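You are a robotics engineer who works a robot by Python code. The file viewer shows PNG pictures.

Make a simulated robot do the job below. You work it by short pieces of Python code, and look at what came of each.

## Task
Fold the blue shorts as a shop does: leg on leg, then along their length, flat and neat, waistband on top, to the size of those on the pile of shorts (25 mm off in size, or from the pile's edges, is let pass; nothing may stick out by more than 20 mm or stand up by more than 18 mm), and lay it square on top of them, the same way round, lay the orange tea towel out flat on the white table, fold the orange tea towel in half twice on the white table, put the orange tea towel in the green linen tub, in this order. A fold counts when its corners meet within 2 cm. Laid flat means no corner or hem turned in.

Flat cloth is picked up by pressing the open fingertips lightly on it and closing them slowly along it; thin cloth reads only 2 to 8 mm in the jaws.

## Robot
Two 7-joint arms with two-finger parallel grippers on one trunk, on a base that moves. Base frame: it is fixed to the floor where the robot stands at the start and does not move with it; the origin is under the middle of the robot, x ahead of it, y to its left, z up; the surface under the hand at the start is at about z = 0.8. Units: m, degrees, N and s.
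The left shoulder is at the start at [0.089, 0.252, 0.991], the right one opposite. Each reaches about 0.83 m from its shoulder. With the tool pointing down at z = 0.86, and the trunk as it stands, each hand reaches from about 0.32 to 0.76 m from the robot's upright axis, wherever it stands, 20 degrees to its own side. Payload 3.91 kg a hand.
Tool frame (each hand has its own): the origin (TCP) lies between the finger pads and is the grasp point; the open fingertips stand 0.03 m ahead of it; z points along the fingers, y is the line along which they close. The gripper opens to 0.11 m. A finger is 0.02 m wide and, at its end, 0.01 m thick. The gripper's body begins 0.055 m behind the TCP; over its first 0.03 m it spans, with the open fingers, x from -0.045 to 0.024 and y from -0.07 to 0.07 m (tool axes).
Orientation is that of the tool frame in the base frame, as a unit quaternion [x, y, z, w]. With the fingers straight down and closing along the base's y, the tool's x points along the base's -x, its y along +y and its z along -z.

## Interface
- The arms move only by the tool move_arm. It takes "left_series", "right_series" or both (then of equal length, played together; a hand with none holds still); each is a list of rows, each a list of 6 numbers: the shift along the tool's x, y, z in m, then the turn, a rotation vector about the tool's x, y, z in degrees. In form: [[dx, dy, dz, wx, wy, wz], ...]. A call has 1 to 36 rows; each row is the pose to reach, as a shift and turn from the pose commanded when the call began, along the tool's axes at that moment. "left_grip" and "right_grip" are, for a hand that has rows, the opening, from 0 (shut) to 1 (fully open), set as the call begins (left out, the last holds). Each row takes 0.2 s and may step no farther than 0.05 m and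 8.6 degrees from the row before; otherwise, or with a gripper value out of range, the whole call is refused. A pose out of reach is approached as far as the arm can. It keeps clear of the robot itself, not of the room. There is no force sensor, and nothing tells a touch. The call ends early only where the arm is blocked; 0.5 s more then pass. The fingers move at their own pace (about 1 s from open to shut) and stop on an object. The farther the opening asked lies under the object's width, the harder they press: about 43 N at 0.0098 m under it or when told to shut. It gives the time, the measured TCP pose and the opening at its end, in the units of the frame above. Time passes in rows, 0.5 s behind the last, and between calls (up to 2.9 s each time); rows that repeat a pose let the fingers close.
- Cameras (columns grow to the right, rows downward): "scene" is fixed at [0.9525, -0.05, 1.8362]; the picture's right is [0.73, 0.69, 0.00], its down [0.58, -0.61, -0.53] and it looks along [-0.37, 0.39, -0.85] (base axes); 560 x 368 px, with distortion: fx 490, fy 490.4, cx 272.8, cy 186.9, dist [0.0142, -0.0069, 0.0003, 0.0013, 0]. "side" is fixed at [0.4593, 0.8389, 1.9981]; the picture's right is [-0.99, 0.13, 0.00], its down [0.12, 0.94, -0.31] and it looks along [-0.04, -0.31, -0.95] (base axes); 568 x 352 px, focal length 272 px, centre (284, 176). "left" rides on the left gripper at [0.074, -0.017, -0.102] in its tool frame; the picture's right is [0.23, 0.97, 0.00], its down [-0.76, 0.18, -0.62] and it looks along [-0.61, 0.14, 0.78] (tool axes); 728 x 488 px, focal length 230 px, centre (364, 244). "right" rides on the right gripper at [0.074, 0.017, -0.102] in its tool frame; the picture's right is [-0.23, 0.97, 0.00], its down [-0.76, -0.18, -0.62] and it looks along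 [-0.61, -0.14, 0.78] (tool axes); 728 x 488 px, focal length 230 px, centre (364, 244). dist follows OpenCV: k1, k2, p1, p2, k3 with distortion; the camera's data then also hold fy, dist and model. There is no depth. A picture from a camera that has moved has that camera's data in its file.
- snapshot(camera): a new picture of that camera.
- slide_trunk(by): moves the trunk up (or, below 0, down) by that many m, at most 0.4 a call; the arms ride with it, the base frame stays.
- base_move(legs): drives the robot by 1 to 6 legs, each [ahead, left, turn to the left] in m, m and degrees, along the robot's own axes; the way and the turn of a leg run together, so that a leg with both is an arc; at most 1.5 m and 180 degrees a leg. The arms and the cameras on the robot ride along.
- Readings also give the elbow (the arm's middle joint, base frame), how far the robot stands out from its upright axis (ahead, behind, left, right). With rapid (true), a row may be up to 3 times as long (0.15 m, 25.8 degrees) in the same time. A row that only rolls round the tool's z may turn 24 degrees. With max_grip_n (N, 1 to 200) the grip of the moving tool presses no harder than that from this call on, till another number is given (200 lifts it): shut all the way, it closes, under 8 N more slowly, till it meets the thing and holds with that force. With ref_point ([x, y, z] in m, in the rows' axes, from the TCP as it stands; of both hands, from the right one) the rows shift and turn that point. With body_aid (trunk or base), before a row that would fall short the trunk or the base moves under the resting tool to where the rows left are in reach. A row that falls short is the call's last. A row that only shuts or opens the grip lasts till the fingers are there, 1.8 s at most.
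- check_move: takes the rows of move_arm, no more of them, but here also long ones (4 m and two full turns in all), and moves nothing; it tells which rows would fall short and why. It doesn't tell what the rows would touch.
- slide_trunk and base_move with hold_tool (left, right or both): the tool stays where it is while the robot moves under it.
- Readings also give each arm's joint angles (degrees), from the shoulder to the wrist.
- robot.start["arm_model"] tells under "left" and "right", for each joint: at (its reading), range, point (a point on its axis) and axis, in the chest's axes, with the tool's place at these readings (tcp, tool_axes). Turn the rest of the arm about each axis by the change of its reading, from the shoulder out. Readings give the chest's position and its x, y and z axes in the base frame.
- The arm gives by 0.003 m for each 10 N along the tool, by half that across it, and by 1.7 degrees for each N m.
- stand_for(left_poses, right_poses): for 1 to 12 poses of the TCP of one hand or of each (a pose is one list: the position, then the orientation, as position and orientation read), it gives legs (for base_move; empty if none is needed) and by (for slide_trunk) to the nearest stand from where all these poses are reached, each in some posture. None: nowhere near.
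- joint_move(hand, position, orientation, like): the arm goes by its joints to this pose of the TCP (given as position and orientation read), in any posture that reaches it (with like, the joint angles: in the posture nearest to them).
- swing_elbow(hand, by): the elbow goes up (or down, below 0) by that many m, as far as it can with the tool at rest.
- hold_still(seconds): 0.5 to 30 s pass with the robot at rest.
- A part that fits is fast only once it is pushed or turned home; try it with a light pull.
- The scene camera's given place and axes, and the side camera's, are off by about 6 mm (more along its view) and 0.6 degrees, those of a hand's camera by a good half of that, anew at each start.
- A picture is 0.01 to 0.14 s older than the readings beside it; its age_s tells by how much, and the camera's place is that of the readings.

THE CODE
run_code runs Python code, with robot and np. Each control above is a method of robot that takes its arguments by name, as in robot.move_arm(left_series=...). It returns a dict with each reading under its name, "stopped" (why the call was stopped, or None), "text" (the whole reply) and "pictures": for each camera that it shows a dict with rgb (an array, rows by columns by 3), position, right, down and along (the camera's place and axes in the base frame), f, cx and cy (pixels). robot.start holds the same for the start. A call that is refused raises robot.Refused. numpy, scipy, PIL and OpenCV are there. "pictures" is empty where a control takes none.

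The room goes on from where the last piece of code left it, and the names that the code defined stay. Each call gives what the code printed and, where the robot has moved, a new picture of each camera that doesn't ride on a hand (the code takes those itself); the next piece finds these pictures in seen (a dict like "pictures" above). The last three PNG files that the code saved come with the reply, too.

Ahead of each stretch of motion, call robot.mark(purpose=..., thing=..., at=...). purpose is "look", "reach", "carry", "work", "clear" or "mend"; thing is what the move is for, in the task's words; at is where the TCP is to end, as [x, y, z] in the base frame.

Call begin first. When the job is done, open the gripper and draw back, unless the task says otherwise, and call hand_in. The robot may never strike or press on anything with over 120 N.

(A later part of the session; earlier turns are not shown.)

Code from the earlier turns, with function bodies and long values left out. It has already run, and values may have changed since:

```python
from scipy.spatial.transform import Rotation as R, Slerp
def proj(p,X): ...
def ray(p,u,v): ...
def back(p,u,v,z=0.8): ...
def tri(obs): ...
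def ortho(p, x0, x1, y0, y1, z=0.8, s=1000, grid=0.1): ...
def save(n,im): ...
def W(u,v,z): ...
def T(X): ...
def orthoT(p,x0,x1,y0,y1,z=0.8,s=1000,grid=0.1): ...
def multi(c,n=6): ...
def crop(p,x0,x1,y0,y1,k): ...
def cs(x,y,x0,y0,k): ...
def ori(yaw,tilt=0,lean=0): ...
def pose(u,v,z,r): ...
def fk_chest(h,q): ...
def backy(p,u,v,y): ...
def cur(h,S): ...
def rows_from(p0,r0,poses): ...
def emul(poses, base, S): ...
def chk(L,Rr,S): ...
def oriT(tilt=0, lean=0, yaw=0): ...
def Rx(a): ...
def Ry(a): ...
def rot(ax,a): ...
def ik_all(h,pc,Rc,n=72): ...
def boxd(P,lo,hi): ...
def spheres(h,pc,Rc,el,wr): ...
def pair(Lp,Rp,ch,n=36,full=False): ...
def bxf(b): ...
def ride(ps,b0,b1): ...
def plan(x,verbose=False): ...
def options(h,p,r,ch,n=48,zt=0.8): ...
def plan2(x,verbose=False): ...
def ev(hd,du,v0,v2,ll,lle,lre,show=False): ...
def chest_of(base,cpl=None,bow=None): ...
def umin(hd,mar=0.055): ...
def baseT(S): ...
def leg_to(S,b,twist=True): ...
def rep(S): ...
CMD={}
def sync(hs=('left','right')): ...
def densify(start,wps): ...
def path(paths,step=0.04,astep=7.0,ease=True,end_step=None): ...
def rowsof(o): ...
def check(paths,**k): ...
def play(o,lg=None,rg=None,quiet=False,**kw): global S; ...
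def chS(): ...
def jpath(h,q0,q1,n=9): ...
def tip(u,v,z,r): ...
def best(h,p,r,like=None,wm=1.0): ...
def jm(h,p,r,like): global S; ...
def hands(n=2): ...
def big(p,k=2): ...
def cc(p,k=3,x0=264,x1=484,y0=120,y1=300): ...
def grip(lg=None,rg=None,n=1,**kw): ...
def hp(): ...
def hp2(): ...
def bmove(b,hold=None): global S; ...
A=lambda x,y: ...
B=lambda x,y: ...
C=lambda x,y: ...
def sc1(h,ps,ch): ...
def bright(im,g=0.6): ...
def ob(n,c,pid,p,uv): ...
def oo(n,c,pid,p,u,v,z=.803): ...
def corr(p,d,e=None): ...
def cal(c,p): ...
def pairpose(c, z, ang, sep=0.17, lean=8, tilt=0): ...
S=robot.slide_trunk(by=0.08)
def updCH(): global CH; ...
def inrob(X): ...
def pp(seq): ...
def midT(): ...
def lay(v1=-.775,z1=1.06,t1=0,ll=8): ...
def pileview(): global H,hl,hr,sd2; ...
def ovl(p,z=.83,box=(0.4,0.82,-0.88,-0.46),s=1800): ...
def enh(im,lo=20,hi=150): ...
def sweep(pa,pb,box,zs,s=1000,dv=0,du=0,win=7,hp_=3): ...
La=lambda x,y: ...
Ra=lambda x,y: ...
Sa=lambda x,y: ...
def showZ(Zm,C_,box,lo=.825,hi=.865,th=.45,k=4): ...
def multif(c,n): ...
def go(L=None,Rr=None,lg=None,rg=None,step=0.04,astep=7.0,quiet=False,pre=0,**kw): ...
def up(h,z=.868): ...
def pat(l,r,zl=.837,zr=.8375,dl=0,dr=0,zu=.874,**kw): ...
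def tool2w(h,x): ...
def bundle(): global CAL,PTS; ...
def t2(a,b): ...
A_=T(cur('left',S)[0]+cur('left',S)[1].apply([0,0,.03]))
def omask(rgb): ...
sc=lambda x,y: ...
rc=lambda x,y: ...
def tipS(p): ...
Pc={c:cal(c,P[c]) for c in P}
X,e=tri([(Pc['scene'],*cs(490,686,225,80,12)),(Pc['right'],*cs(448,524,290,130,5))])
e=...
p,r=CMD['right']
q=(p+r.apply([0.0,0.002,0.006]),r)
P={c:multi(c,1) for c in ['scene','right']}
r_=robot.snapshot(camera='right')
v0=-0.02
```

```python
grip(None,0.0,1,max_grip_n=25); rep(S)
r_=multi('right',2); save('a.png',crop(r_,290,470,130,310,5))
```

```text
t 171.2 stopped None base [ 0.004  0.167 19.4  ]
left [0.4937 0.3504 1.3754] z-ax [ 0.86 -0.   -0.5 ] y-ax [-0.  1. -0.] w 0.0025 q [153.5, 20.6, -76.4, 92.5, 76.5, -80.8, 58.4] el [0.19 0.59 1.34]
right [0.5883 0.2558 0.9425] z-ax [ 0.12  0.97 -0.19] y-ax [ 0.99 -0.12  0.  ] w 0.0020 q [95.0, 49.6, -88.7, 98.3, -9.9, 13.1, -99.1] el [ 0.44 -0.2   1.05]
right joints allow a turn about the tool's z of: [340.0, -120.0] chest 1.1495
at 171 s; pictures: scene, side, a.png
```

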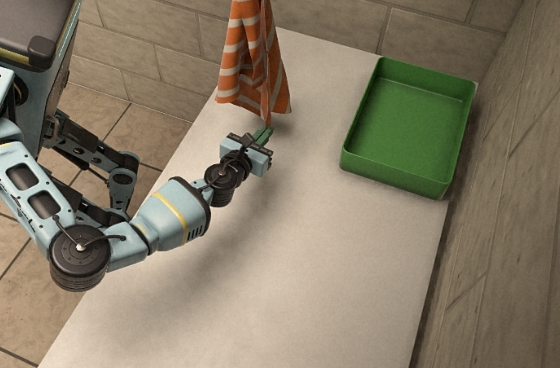

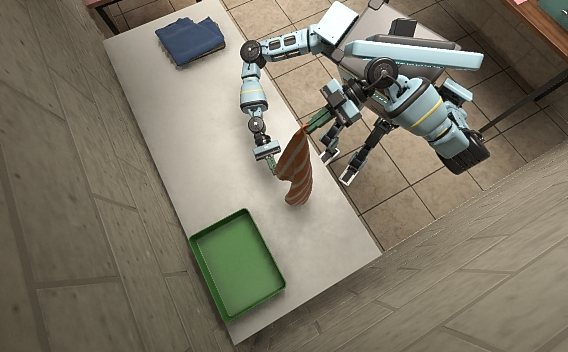

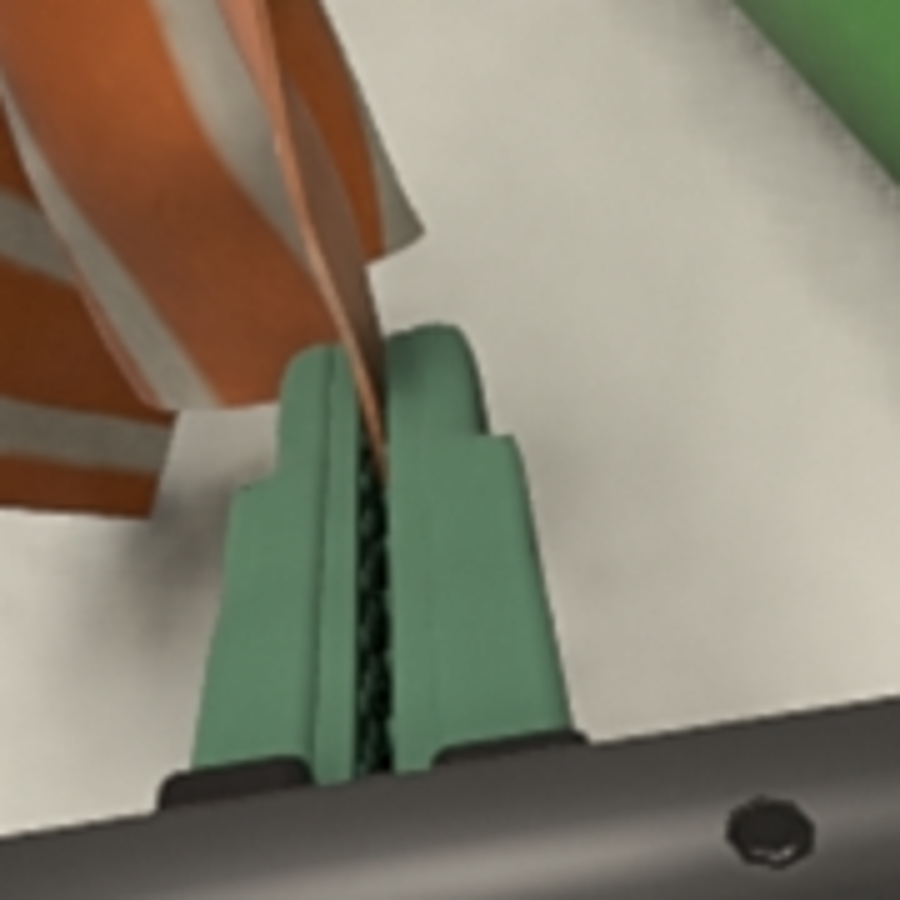

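```python
def tipof(h,c=None):
    p,r=(c or CMD[h]); return T(p+r.apply([0,0,.03]))
a,b=tipof('left'),tipof('right'); m0=(a+b)/2; d0=a-b; print(np.linalg.norm(d0))
bu,bv,hd=baseT(S); e=np.radians(hd); fw=np.array([np.cos(e),np.sin(e),0]); lf=np.array([-np.sin(e),np.cos(e),0])
m1=np.array([bu,bv,1.135])+0.305*fw; d1=lf
sl=Slerp([0,1],R.concatenate([CMD['left'][1],oriT(0,0,-40+hd)])); sr=Slerp([0,1],R.concatenate([CMD['right'][1],oriT(0,0,-90+hd)]))
Lw=[];Rw=[]
for s in [0.2,0.4,0.6,0.8,1.0]:
    n0=d0/np.linalg.norm(d0); th=np.arccos(n0@d1); d=(np.sin((1-s)*th)*n0+np.sin(s*th)*d1)/np.sin(th)
    ln=0.425-0.015*np.sin(np.pi*s)
    m=m0+(m1-m0)*s+np.array([0,0,0.02*np.sin(np.pi*s)])
    Lw.append(tip(*(m+d*ln/2),sl(s))); Rw.append(tip(*(m-d*ln/2),sr(s)))
    print(s,(m+d*ln/2).round(3),(m-d*ln/2).round(3),pair(Lw[-1],Rw[-1],chS(),full=True))
check({'left':Lw,'right':Rw},step=0.03,astep=5)
```

```text
0.4346998177548639
0.2 [0.453 0.39  1.341] [0.554 0.224 0.973] (np.float64(0.057132799347724014), array([153.,  29., -71.,  98.,  90., -91.,  51.]), array([ 59.,  39., -23., 112.,  84., -64., 148.]), array([0.16, 0.63, 1.33]), array([ 0.37, -0.19,  0.93]))
0.4 [0.389 0.424 1.312] [0.513 0.171 1.012] (np.float64(0.05169358431117909), array([ 152.,   35.,  -68.,  103.,  -78.,   99., -134.]), array([ 93.,  64., -58., 121., 100., -59., 156.]), array([0.14, 0.66, 1.32]), array([ 0.4 , -0.27,  1.09]))
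0.6 [0.329 0.449 1.266] [0.467 0.127 1.053] (np.float64(0.046208070854961154), array([ 156.,   44.,  -74.,  110.,  -64.,  101., -137.]), array([ 147.,   67., -105.,  126.,  115.,  -62.,  156.]), array([0.1 , 0.69, 1.31]), array([ 0.38, -0.28,  1.21]))
0.8 [0.273 0.465 1.205] [0.417 0.091 1.093] (np.float64(0.04945577968424573), array([-12., 129.,  86., 119., 128., -96.,  36.]), array([132.,  62., -73., 129., -64.,  92., -13.]), array([0.04, 0.7 , 1.32]), array([ 0.41, -0.26,  1.2 ]))
1.0 [0.222 0.469 1.135] [0.363 0.068 1.135] (np.float64(0.046915825130148504), array([-18., 126.,  86., 130., 131., -98.,  37.]), array([  7., 132.,  57., 130., 138., -84., 156.]), array([0.04, 0.71, 1.29]), array([ 0.32, -0.24,  1.36]))
18 every row is in reach
at 171 s; pictures: scene, side
```

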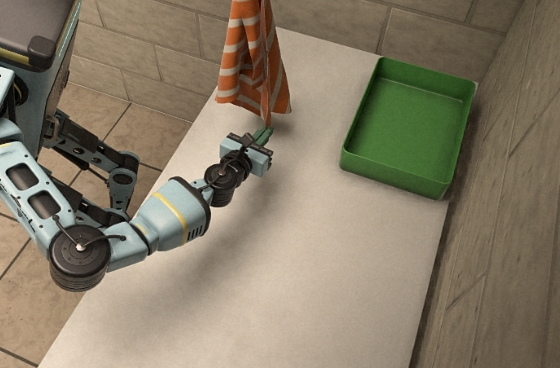

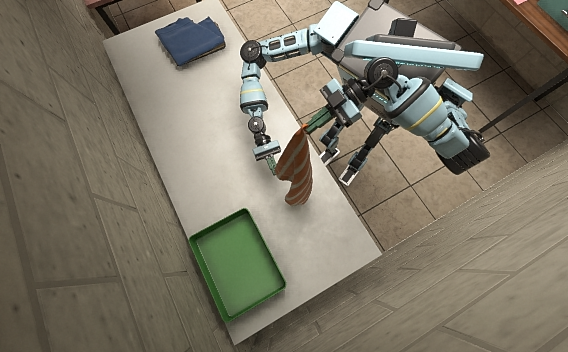

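```python
robot.mark(purpose='work',thing='orange tea towel',at=list(Rw[-1][0]))
go(Lw,Rw,step=0.03,astep=5)
P={c:multi(c,1) for c in ['scene','right','side','left']}
save('a.png',big(P['scene'],2))
save('b.png',np.vstack([P['left']['rgb'],P['right']['rgb']]))
save('c.png',crop(P['side'],230,430,50,250,5))
```

```text
t 175.4 stopped None base [ 0.004  0.167 19.4  ]
left [0.221  0.4695 1.1653] z-ax [ 0.    0.01 -1.  ] y-ax [0.35 0.94 0.01] w 0.0025 q [143.5, 53.0, -73.1, 129.9, 128.5, -107.1, 45.1] el [0.08 0.72 1.25]
right [0.3624 0.0688 1.1655] z-ax [ 0. -0. -1.] y-ax [0.94 0.33 0.  ] w 0.0019 q [169.1, 52.5, -102.2, 129.8, -47.0, 93.9, -14.8] el [ 0.36 -0.24  1.32]
left joints allow a turn about the tool's z of: [220.0, -130.0] | right joints allow a turn about the tool's z of: [180.0, -170.0] chest 1.1485
err mm {'left': array([-0.5,  0.4,  0.3]), 'right': array([-0.3,  0.6,  0.5])} 18 rows
at 176 s; pictures: scene, side, a.png, b.png, c.png
```

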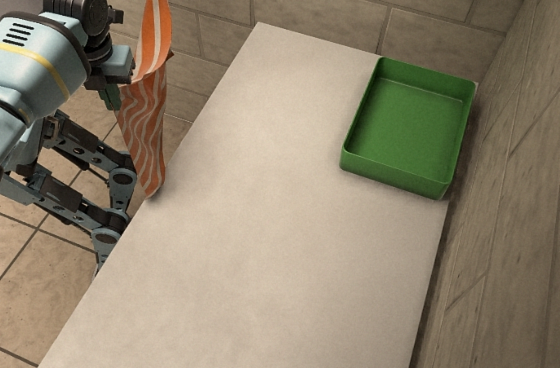

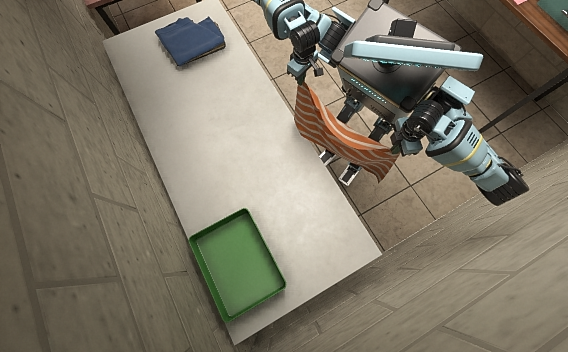

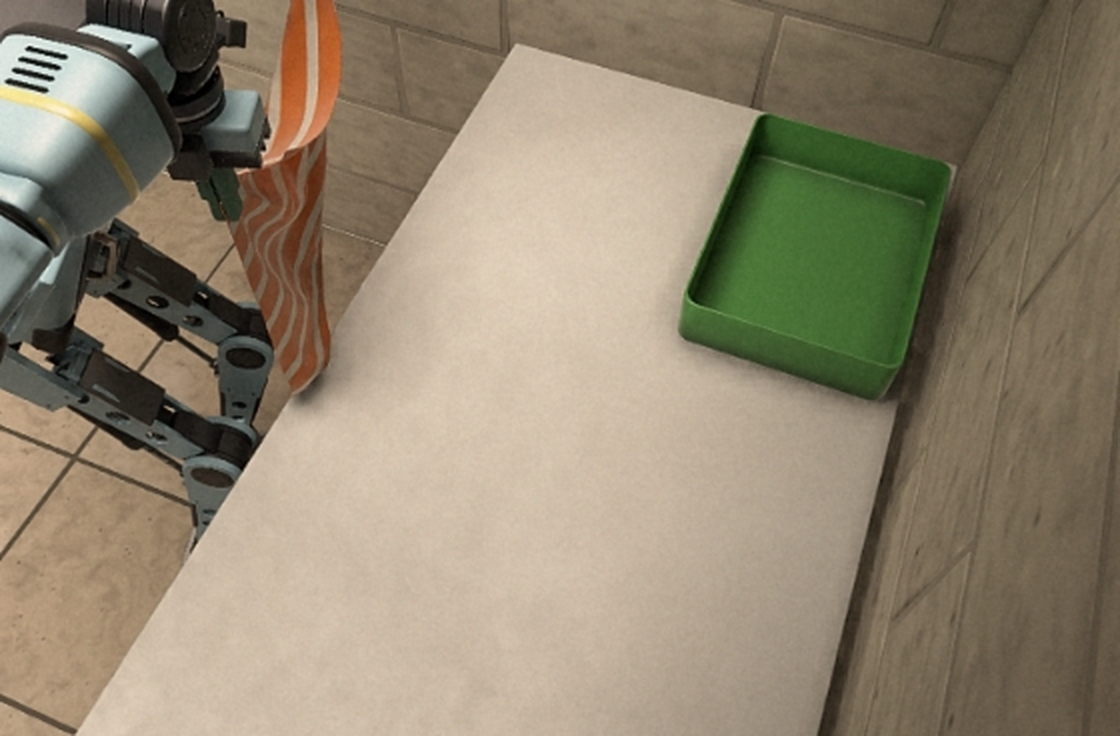

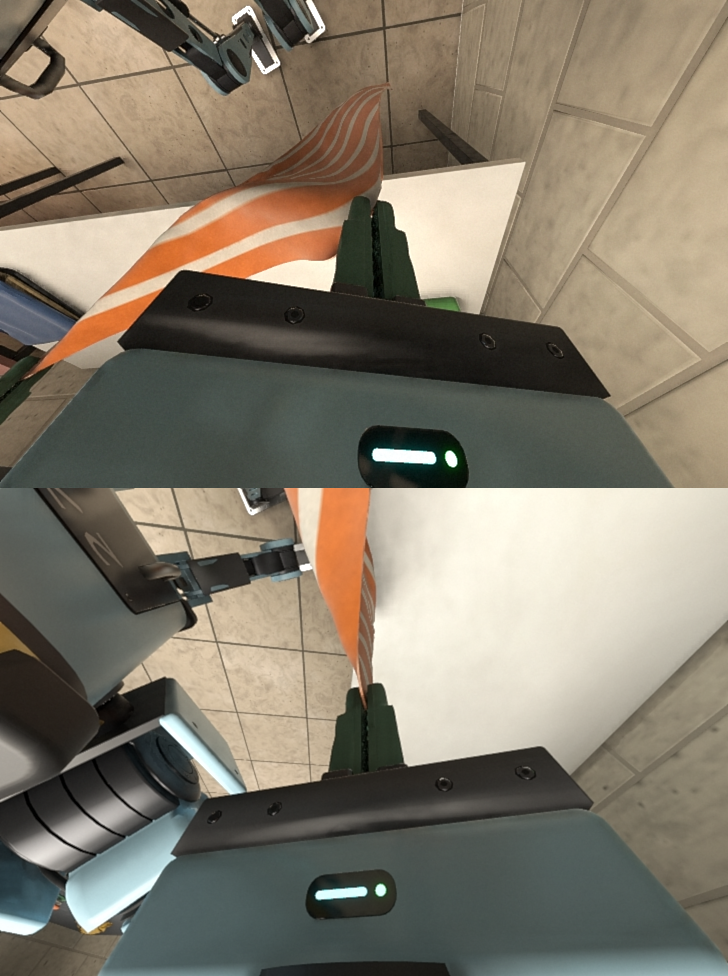

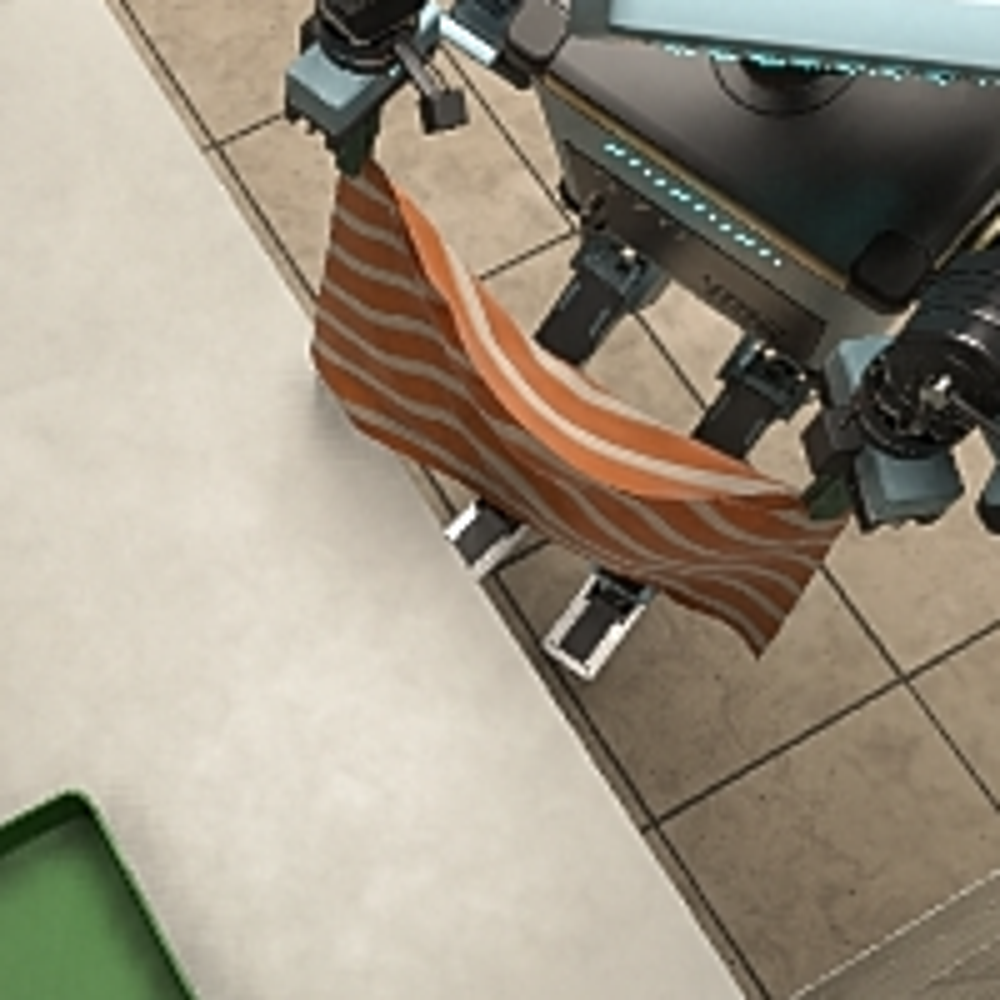

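```python
P={c:multi(c,3) for c in ['scene','right','side','left']}
Pc={c:cal(c,P[c]) for c in P}
save('a.png',crop(P['scene'],90,210,0,210,6))
save('b.png',crop(P['left'],0,420,60,400,3))
save('c.png',crop(P['side'],280,410,65,195,8))
```

```text
at 178 s; pictures: a.png, b.png, c.png
```

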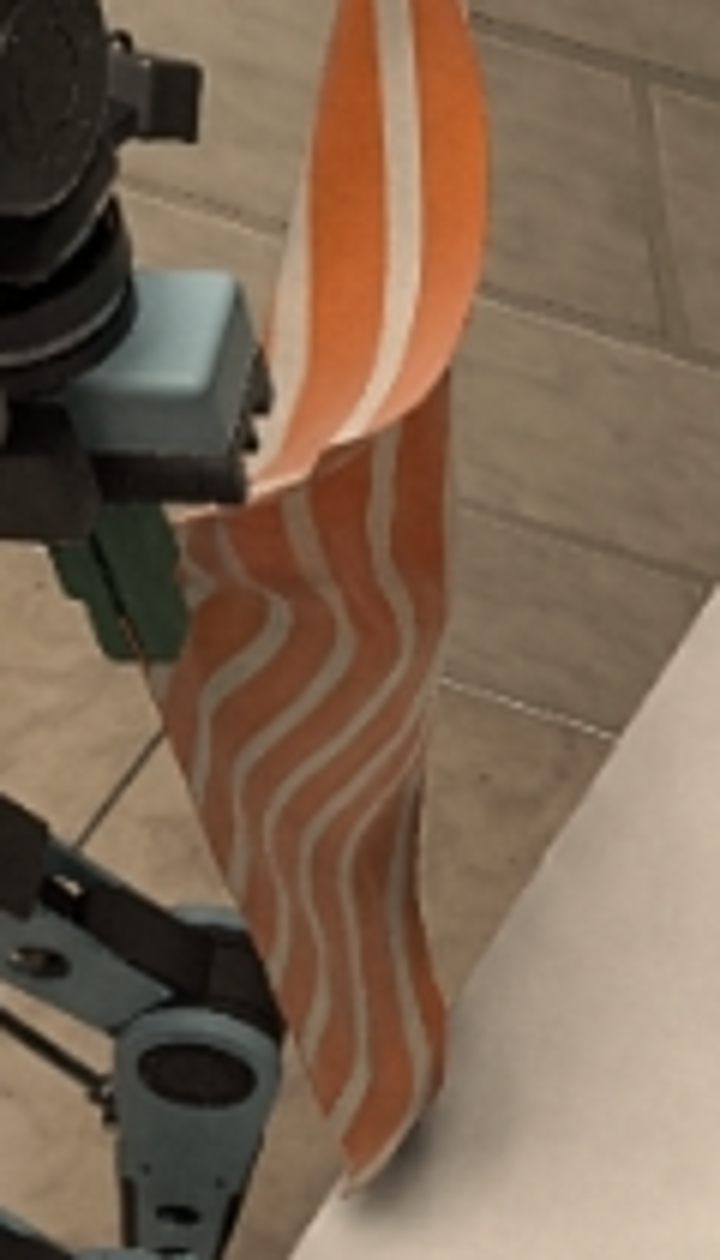

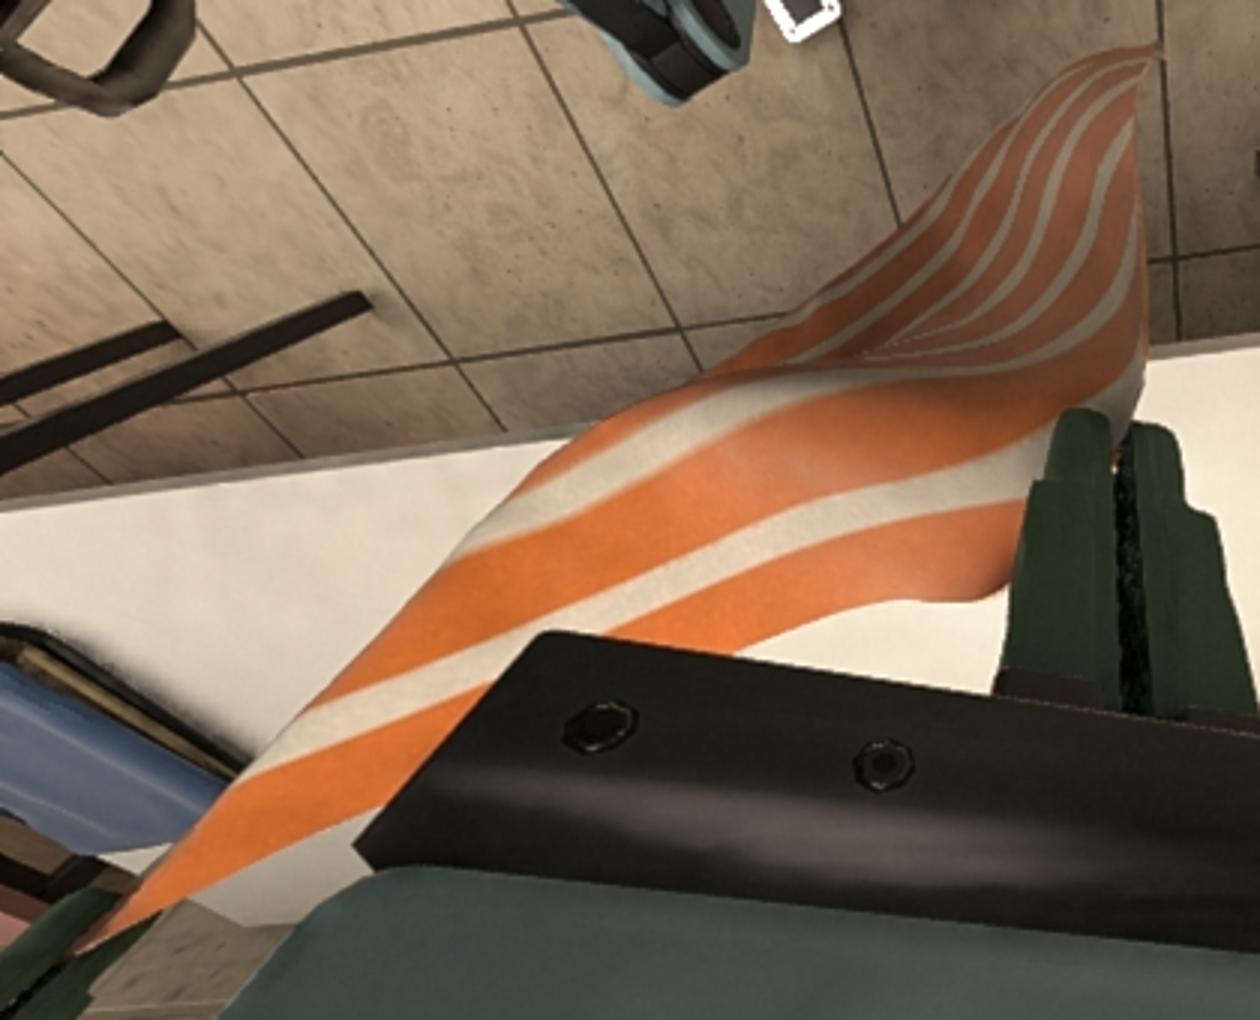

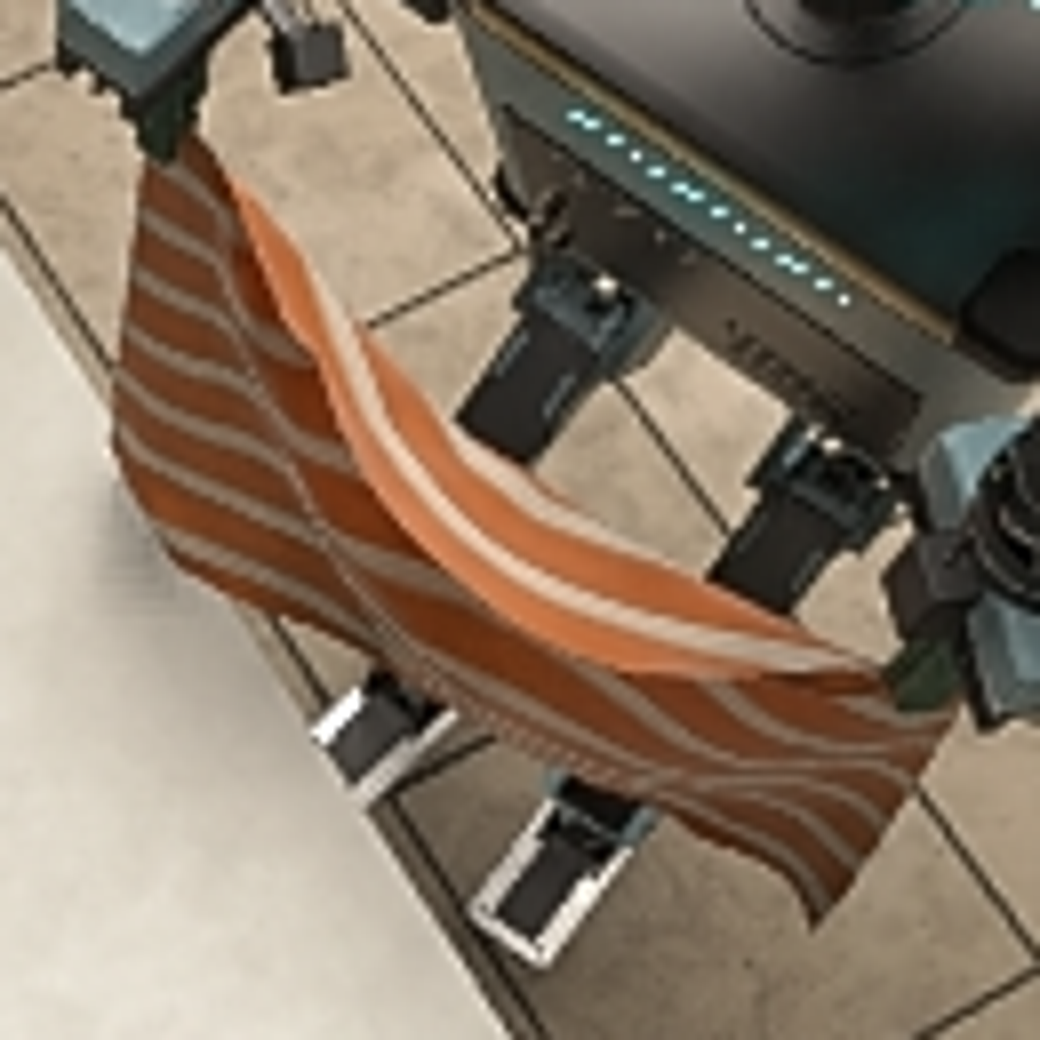

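```python
sc=lambda x,y:(Pc['scene'],*cs(x,y,90,0,6)); lc=lambda x,y:(Pc['left'],*cs(x,y,0,60,3)); dc=lambda x,y:(Pc['side'],*cs(x,y,280,65,8))
def poly(pts,n=300):
    pts=np.array(pts,float); ts=np.linspace(0,len(pts)-1,n); return np.c_[np.interp(ts,range(len(pts)),pts[:,0]),np.interp(ts,range(len(pts)),pts[:,1])]
def match(o,f,pts):
    es=poly(pts); rs=[tri([o,f(*a)]) for a in es]; i=np.argmin([np.abs(r[1][0]).sum()+np.abs(r[1][1]).sum() for r in rs]); return T(rs[i][0]).round(4),es[i].round(),np.abs(rs[i][1]).max()
X,e=tri([lc(1165,55),dc(815,932)]); print('BL',T(X).round(3),e)
X,e=tri([sc(345,1197),dc(112,440)]); print('BR',T(X).round(3),e)
top_side=[(195,135),(235,200),(275,295),(318,360),(345,440),(395,520),(470,590),(560,650),(630,677),(730,680),(830,672),(885,680)]
E=[tipof('right')]
for s_ in [(180,520),(320,455),(400,420),(450,365),(480,270),(490,180),(482,80),(465,0)]:
    m=match(sc(*s_),dc,top_side); print(s_,m); E.append(m[0])
E.append(tipof('left')); E=np.array(E); print(np.linalg.norm(np.diff(E,axis=0),axis=1).sum())
print(tipof('left'),tipof('right'))
```

```text
BL [0.175 0.51  0.82 ] [array([-0.,  0.]), array([-0., -0.])]
BR [0.374 0.05  0.832] [array([-0.8, -0.3]), array([-0.3,  0.3])]
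(180, 520) (array([0.3603, 0.1052, 1.1523]), array([217., 171.]), np.float64(0.0))
(320, 455) (array([0.2044, 0.3518, 0.8941]), array([650., 678.]), np.float64(0.0))
(400, 420) (array([0.3506, 0.2335, 1.0761]), array([358., 461.]), np.float64(0.0))
(450, 365) (array([0.3511, 0.2677, 1.0731]), array([395., 520.]), np.float64(0.2))
(480, 270) (array([0.3691, 0.2743, 1.1182]), array([384., 503.]), np.float64(0.0))
(490, 180) (array([0.3152, 0.3649, 1.0703]), array([570., 654.]), np.float64(0.0))
(482, 80) (array([0.2974, 0.3973, 1.0875]), array([650., 678.]), np.float64(0.0))
(465, 0) (array([0.4229, 0.2226, 1.2805]), array([258., 255.]), np.float64(0.1))
1.571080457634002
[0.22152943 0.46906251 1.135     ] [0.36269791 0.06819288 1.135     ]
at 178 s; pictures: none, as the robot has not moved
```

```python
m2=np.array([bu,bv,1.16])+0.315*fw
Rt=R.from_rotvec(W(*lf)*np.radians(-6))
Lq=tip(*(m2+lf*0.2225),Rt*oriT(0,0,-40+hd)); Rq=tip(*(m2-lf*0.2225),Rt*oriT(0,0,-90+hd))
print(T(Lq[1].apply([0,0,1])),pair(Lq,Rq,chS(),full=True))
check({'left':[Lq],'right':[Rq]},step=0.015)
Lq2=tip(*(m2+lf*0.2225),oriT(0,0,-40+hd)); Rq2=tip(*(m2-lf*0.2225),oriT(0,0,-90+hd))
print(pair(Lq2,Rq2,chS(),full=True))
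check({'left':[Lq2],'right':[Rq2]},step=0.015)
```

```text
[ 0.09859361  0.03472029 -0.9945219 ] (np.float64(0.05152839884252671), array([-11., 125.,  83., 129., 130., -98.,  34.]), array([-13., 125.,  85., 128., -50.,  98., -14.]), array([0.02, 0.71, 1.31]), array([ 0.36, -0.25,  1.31]))
3 every row is in reach
(np.float64(0.06058848151874865), array([  0., 128.,  66., 125., 136., -94.,  26.]), array([ -1., 129.,  68., 125., -44.,  94., -22.]), array([0.  , 0.69, 1.34]), array([ 0.34, -0.24,  1.34]))
3 every row is in reach
at 178 s; pictures: scene, side
```

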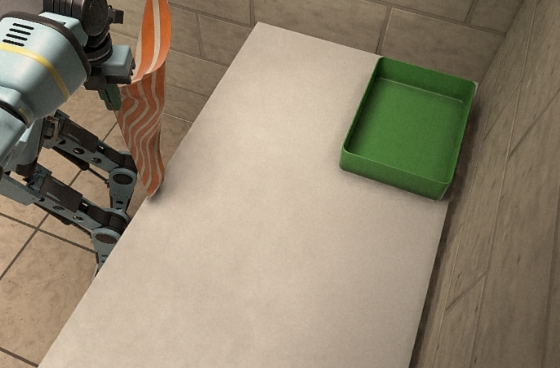

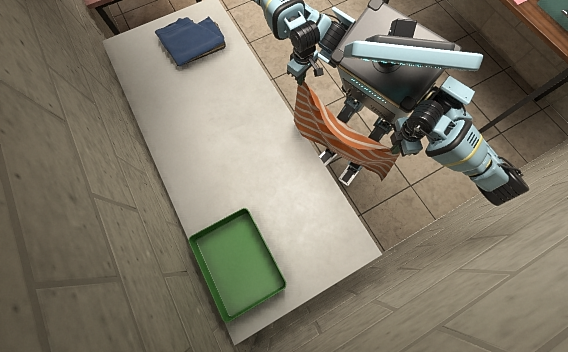

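```python
robot.mark(purpose='carry',thing='orange tea towel',at=list(W(0.415,-0.2225,1.19)))
go([Lq2],[Rq2],step=0.015)
bmove((0.10,0.0,0.0))
P={c:multi(c,1) for c in ['scene','right','side','left']}
save('a.png',big(P['scene'],2))
save('b.png',np.vstack([P['left']['rgb'],P['right']['rgb']]))
save('c.png',crop(P['side'],200,400,20,220,5))
```

```text
t 179.1 stopped None base [ 0.004  0.167 19.4  ]
left [0.2271 0.482  1.19  ] z-ax [ 0.  0. -1.] y-ax [0.36 0.93 0.  ] w 0.0025 q [145.0, 52.9, -72.1, 125.0, 129.5, -110.7, 42.2] el [0.08 0.72 1.25]
right [0.3752 0.0632 1.1904] z-ax [ 0. -0. -1.] y-ax [0.94 0.33 0.  ] w 0.0019 q [163.8, 53.1, -94.0, 124.8, -47.2, 101.1, -15.1] el [ 0.38 -0.24  1.3 ]
left joints allow a turn about the tool's z of: [210.0, -140.0] | right joints allow a turn about the tool's z of: [190.0, -170.0] chest 1.1483
err mm {'left': array([-0.6,  0.2,  0. ]), 'right': array([-0.3,  1.1,  0.4])} 3 rows
t 181.4 stopped None base [0.098 0.001 0.   ]
left [0.4164 0.2228 1.19  ] z-ax [ 0.  0. -1.] y-ax [0.65 0.76 0.  ] w 0.0025 q [145.0, 52.9, -72.2, 124.9, 129.5, -110.8, 42.2] el [0.36 0.5  1.25]
right [ 0.4151 -0.2215  1.1904] z-ax [ 0. -0. -1.] y-ax [1. 0. 0.] w 0.0019 q [163.8, 53.2, -94.0, 124.9, -47.2, 101.0, -15.1] el [ 0.32 -0.5   1.3 ]
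 chest 1.1482
at 182 s; pictures: scene, side, a.png, b.png, c.png
```

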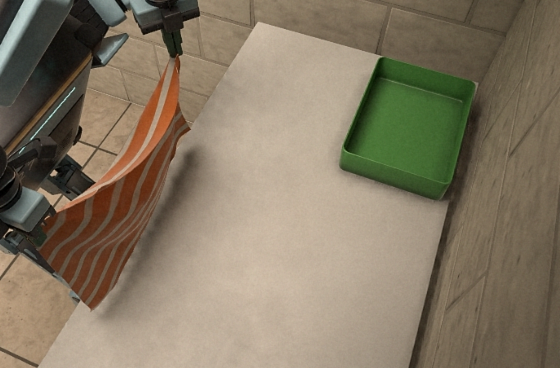

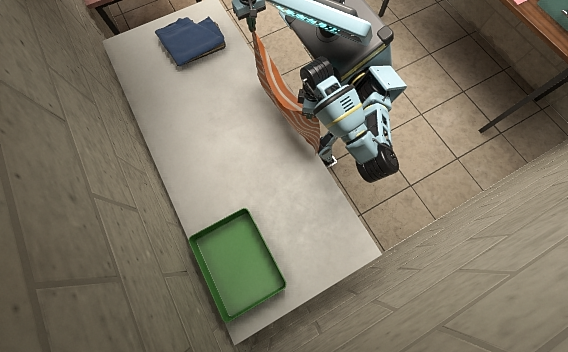

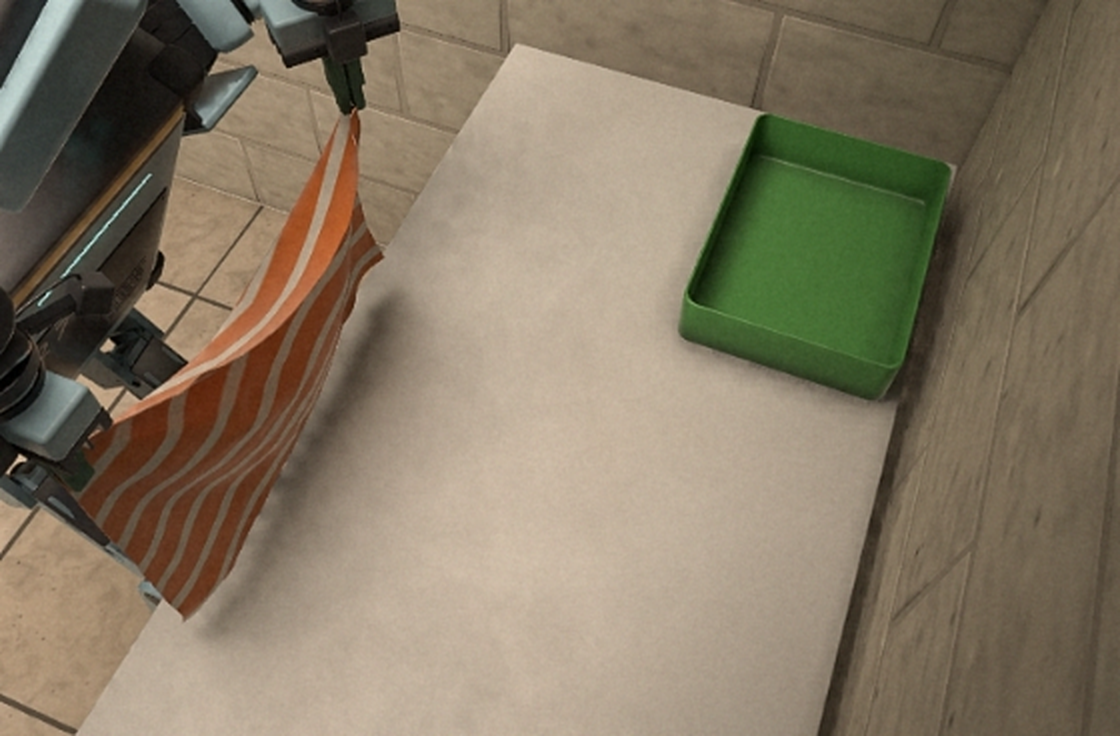

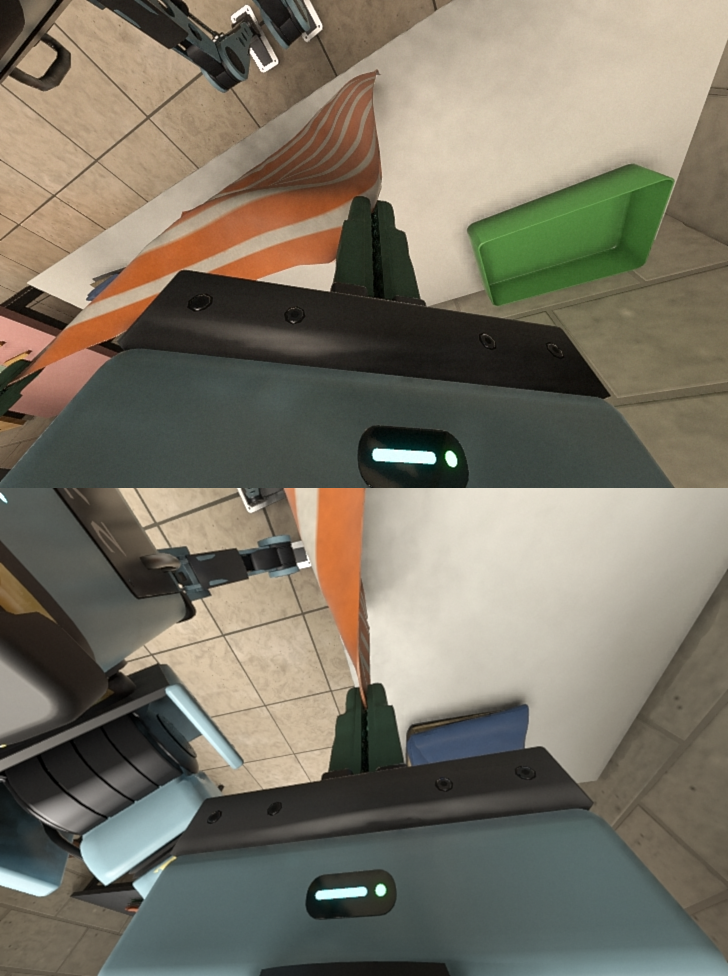

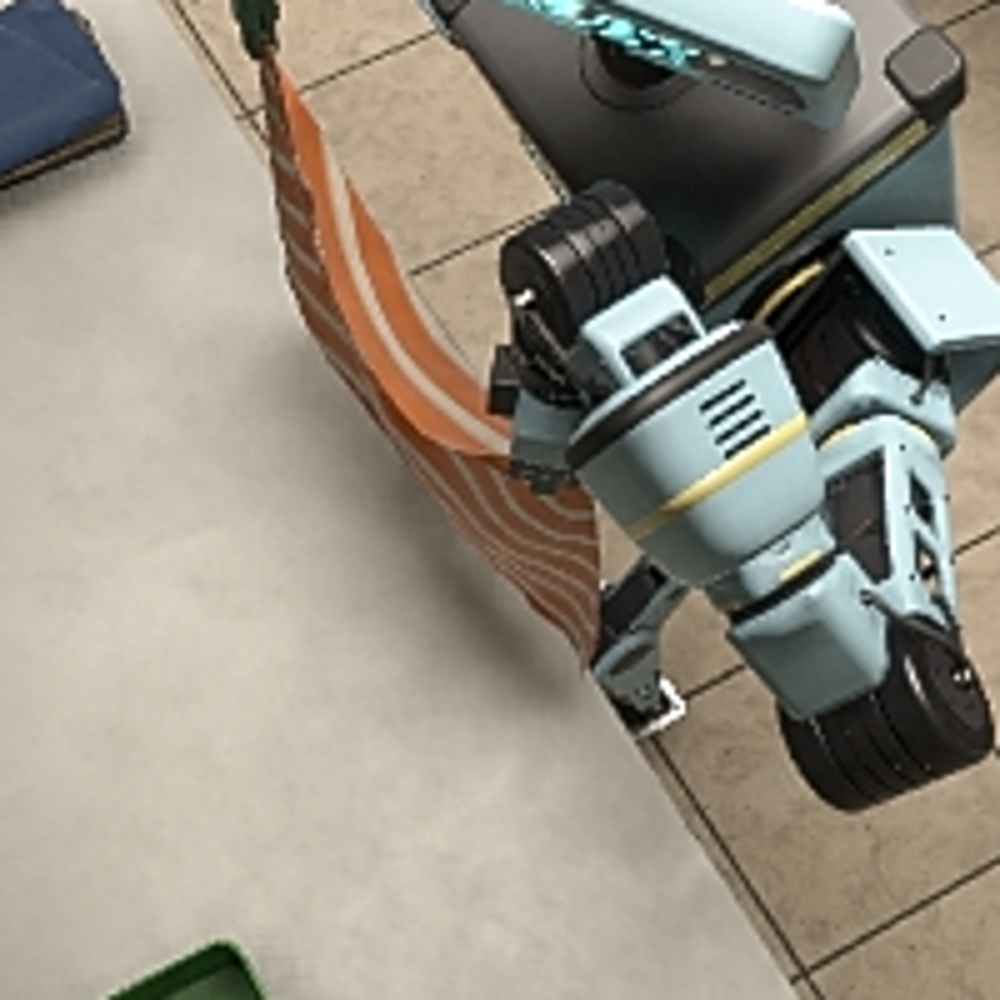

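```python
P={c:multi(c,3) for c in ['scene','right','side','left']}
Pc={c:cal(c,P[c]) for c in P}
save('a.png',crop(P['scene'],20,220,30,330,4))
save('b.png',crop(P['left'],0,420,60,400,3))
save('c.png',crop(P['scene'],150,210,35,115,12))
```

```text
at 183 s; pictures: a.png, b.png, c.png
```

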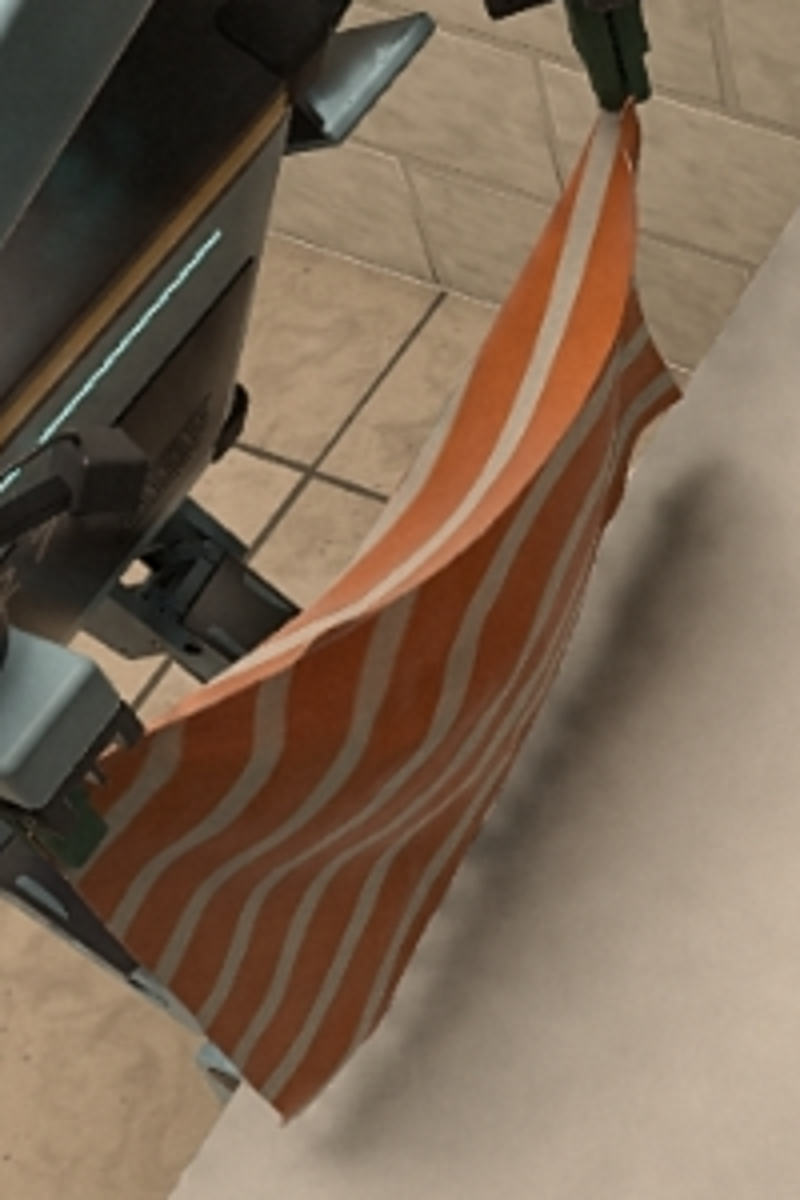

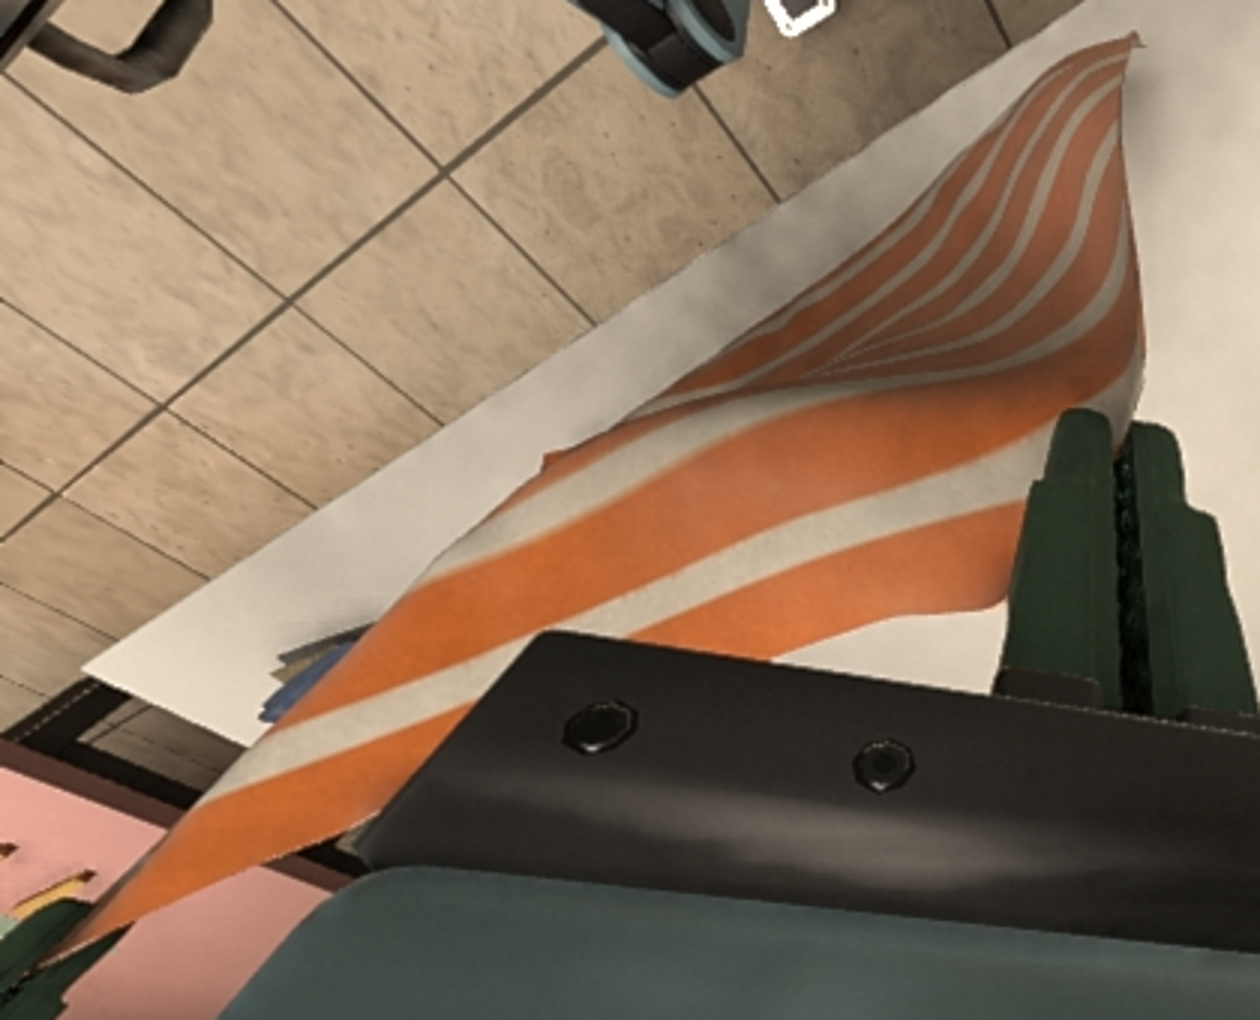

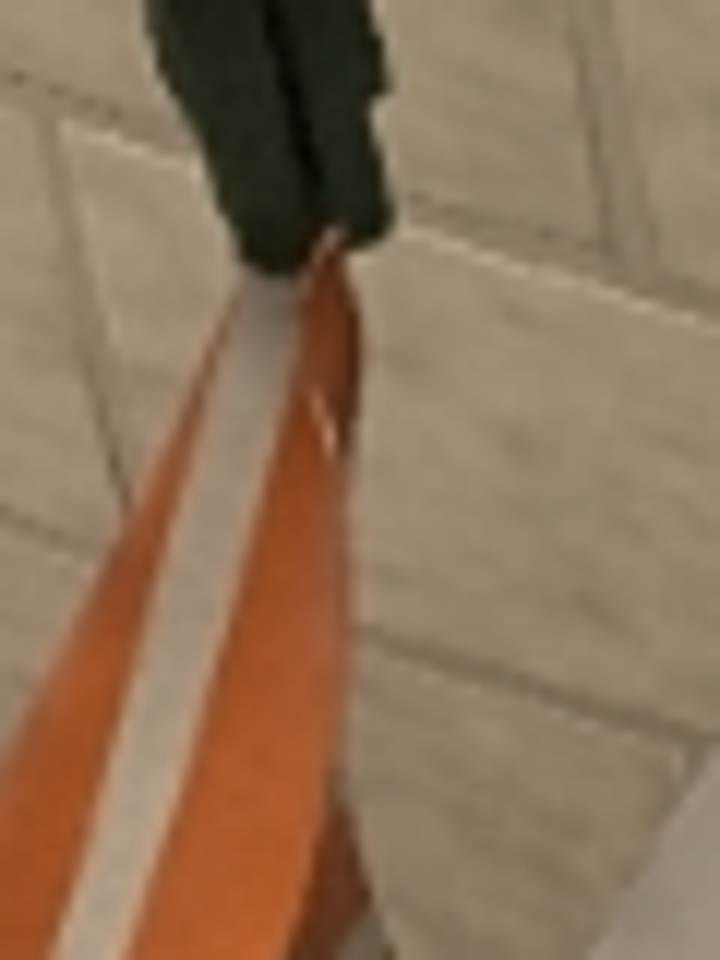

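```python
sc=lambda x,y:(Pc['scene'],*cs(x,y,20,30,4)); lc=lambda x,y:(Pc['left'],*cs(x,y,0,60,3))
X,e=tri([lc(1145,47),sc(682,398)]); BL=T(X); print('BL',BL.round(3),e)
X,e=tri([lc(543,455),sc(285,1125)]); BR=T(X); print('BR',BR.round(3),e, np.linalg.norm(BL-BR))
st=[(610,115),(592,190),(570,275),(540,365),(500,455),(450,525),(400,575),(330,622),(270,655),(215,682)]
E=[tipof('left')]
for l in [(1040,465),(930,495),(800,535),(680,585),(560,642),(430,690),(330,730),(250,770)]:
    m=match(lc(*l),sc,st); print(l,m); E.append(m[0])
E.append(tipof('right')); E=np.array(E); print(np.linalg.norm(np.diff(E,axis=0),axis=1).sum())
print(tipof('left'),tipof('right'),np.linalg.norm(BL-tipof('left')),np.linalg.norm(BR-tipof('right')))
```

```text
BL [0.38  0.267 0.849] [array([0.5, 0.2]), array([-0.3,  0.1])]
BR [ 0.403 -0.233  0.835] [array([1.1, 0.3]), array([-1. , -0.1])] 0.5006919694071852
(1040, 465) (array([0.4173, 0.2038, 1.1502]), array([607., 126.]), np.float64(0.2))
(930, 495) (array([0.4226, 0.1653, 1.1293]), array([586., 212.]), np.float64(0.0))
(800, 535) (array([0.4297, 0.1015, 1.1006]), array([546., 347.]), np.float64(0.1))
(680, 585) (array([0.4337, 0.0326, 1.0862]), array([488., 472.]), np.float64(0.1))
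(560, 642) (array([ 0.4316, -0.0269,  1.0919]), array([416., 559.]), np.float64(0.1))
(430, 690) (array([ 0.4209, -0.0782,  1.1046]), array([326., 624.]), np.float64(0.1))
(330, 730) (array([ 0.4126, -0.1109,  1.1181]), array([258., 661.]), np.float64(0.0))
(250, 770) (array([ 0.4089, -0.132 ,  1.1315]), array([215., 682.]), np.float64(2.0))
0.47608796168259393
[0.41653852 0.22285338 1.1600003 ] [ 0.41520319 -0.22161061  1.1604003 ] 0.31606607226375416 0.3255749276498116
at 183 s; pictures: none, as the robot has not moved
```

```python
rL=oriT(0,0,-40); rR=oriT(0,0,-90)
wp=[(0.412,1.132,0.228,0.0),(0.47,1.08,0.233,0.005),(0.56,0.995,0.234,0.01),(0.655,0.90,0.234,0.013),(0.70,0.85,0.234,0.014),(0.725,0.822,0.234,0.014)]
vc=np.linspace(0,-0.01,len(wp))
Lw=[tip(u,c+s,z,rL) for (u,z,s,d),c in zip(wp,vc)]; Rw=[tip(u+d,c-s,z,rR) for (u,z,s,d),c in zip(wp,vc)]
print([round(float(pair(a,b,chS())),3) for a,b in zip(Lw,Rw)])
robot.mark(purpose='work',thing='orange tea towel',at=list(Rw[-1][0]))
go(Lw,Rw,step=0.032)
P={c:multi(c,1) for c in ['scene','right','side','left']}
save('a.png',big(P['scene'],2))
save('b.png',np.vstack([P['left']['rgb'],P['right']['rgb']]))
save('c.png',crop(P['side'],150,350,20,220,5))
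```

```text
[0.048, 0.061, 0.089, 0.111, 0.119, 0.121]
t 186.9 stopped None base [0.098 0.    0.   ]
left [0.7257 0.2223 0.8518] z-ax [-0.  0. -1.] y-ax [ 0.65  0.76 -0.  ] w 0.0025 q [107.5, 28.9, -91.5, 65.6, 85.2, -81.6, -3.0] el [0.47 0.38 1.09]
right [ 0.7386 -0.2456  0.8508] z-ax [ 0.  0. -1.] y-ax [1. 0. 0.] w 0.0019 q [113.2, 27.2, -103.2, 60.4, -85.2, 75.6, -57.2] el [ 0.47 -0.38  1.11]
left joints allow a turn about the tool's z of: [170.0, -170.0] | right joints allow a turn about the tool's z of: [230.0, -110.0] chest 1.1482
err mm {'left': array([ 0.7, -1.7, -0.2]), 'right': array([-0.4, -1.6, -1.2])} 17 rows
at 187 s; pictures: scene, side, a.png, b.png, c.png
```

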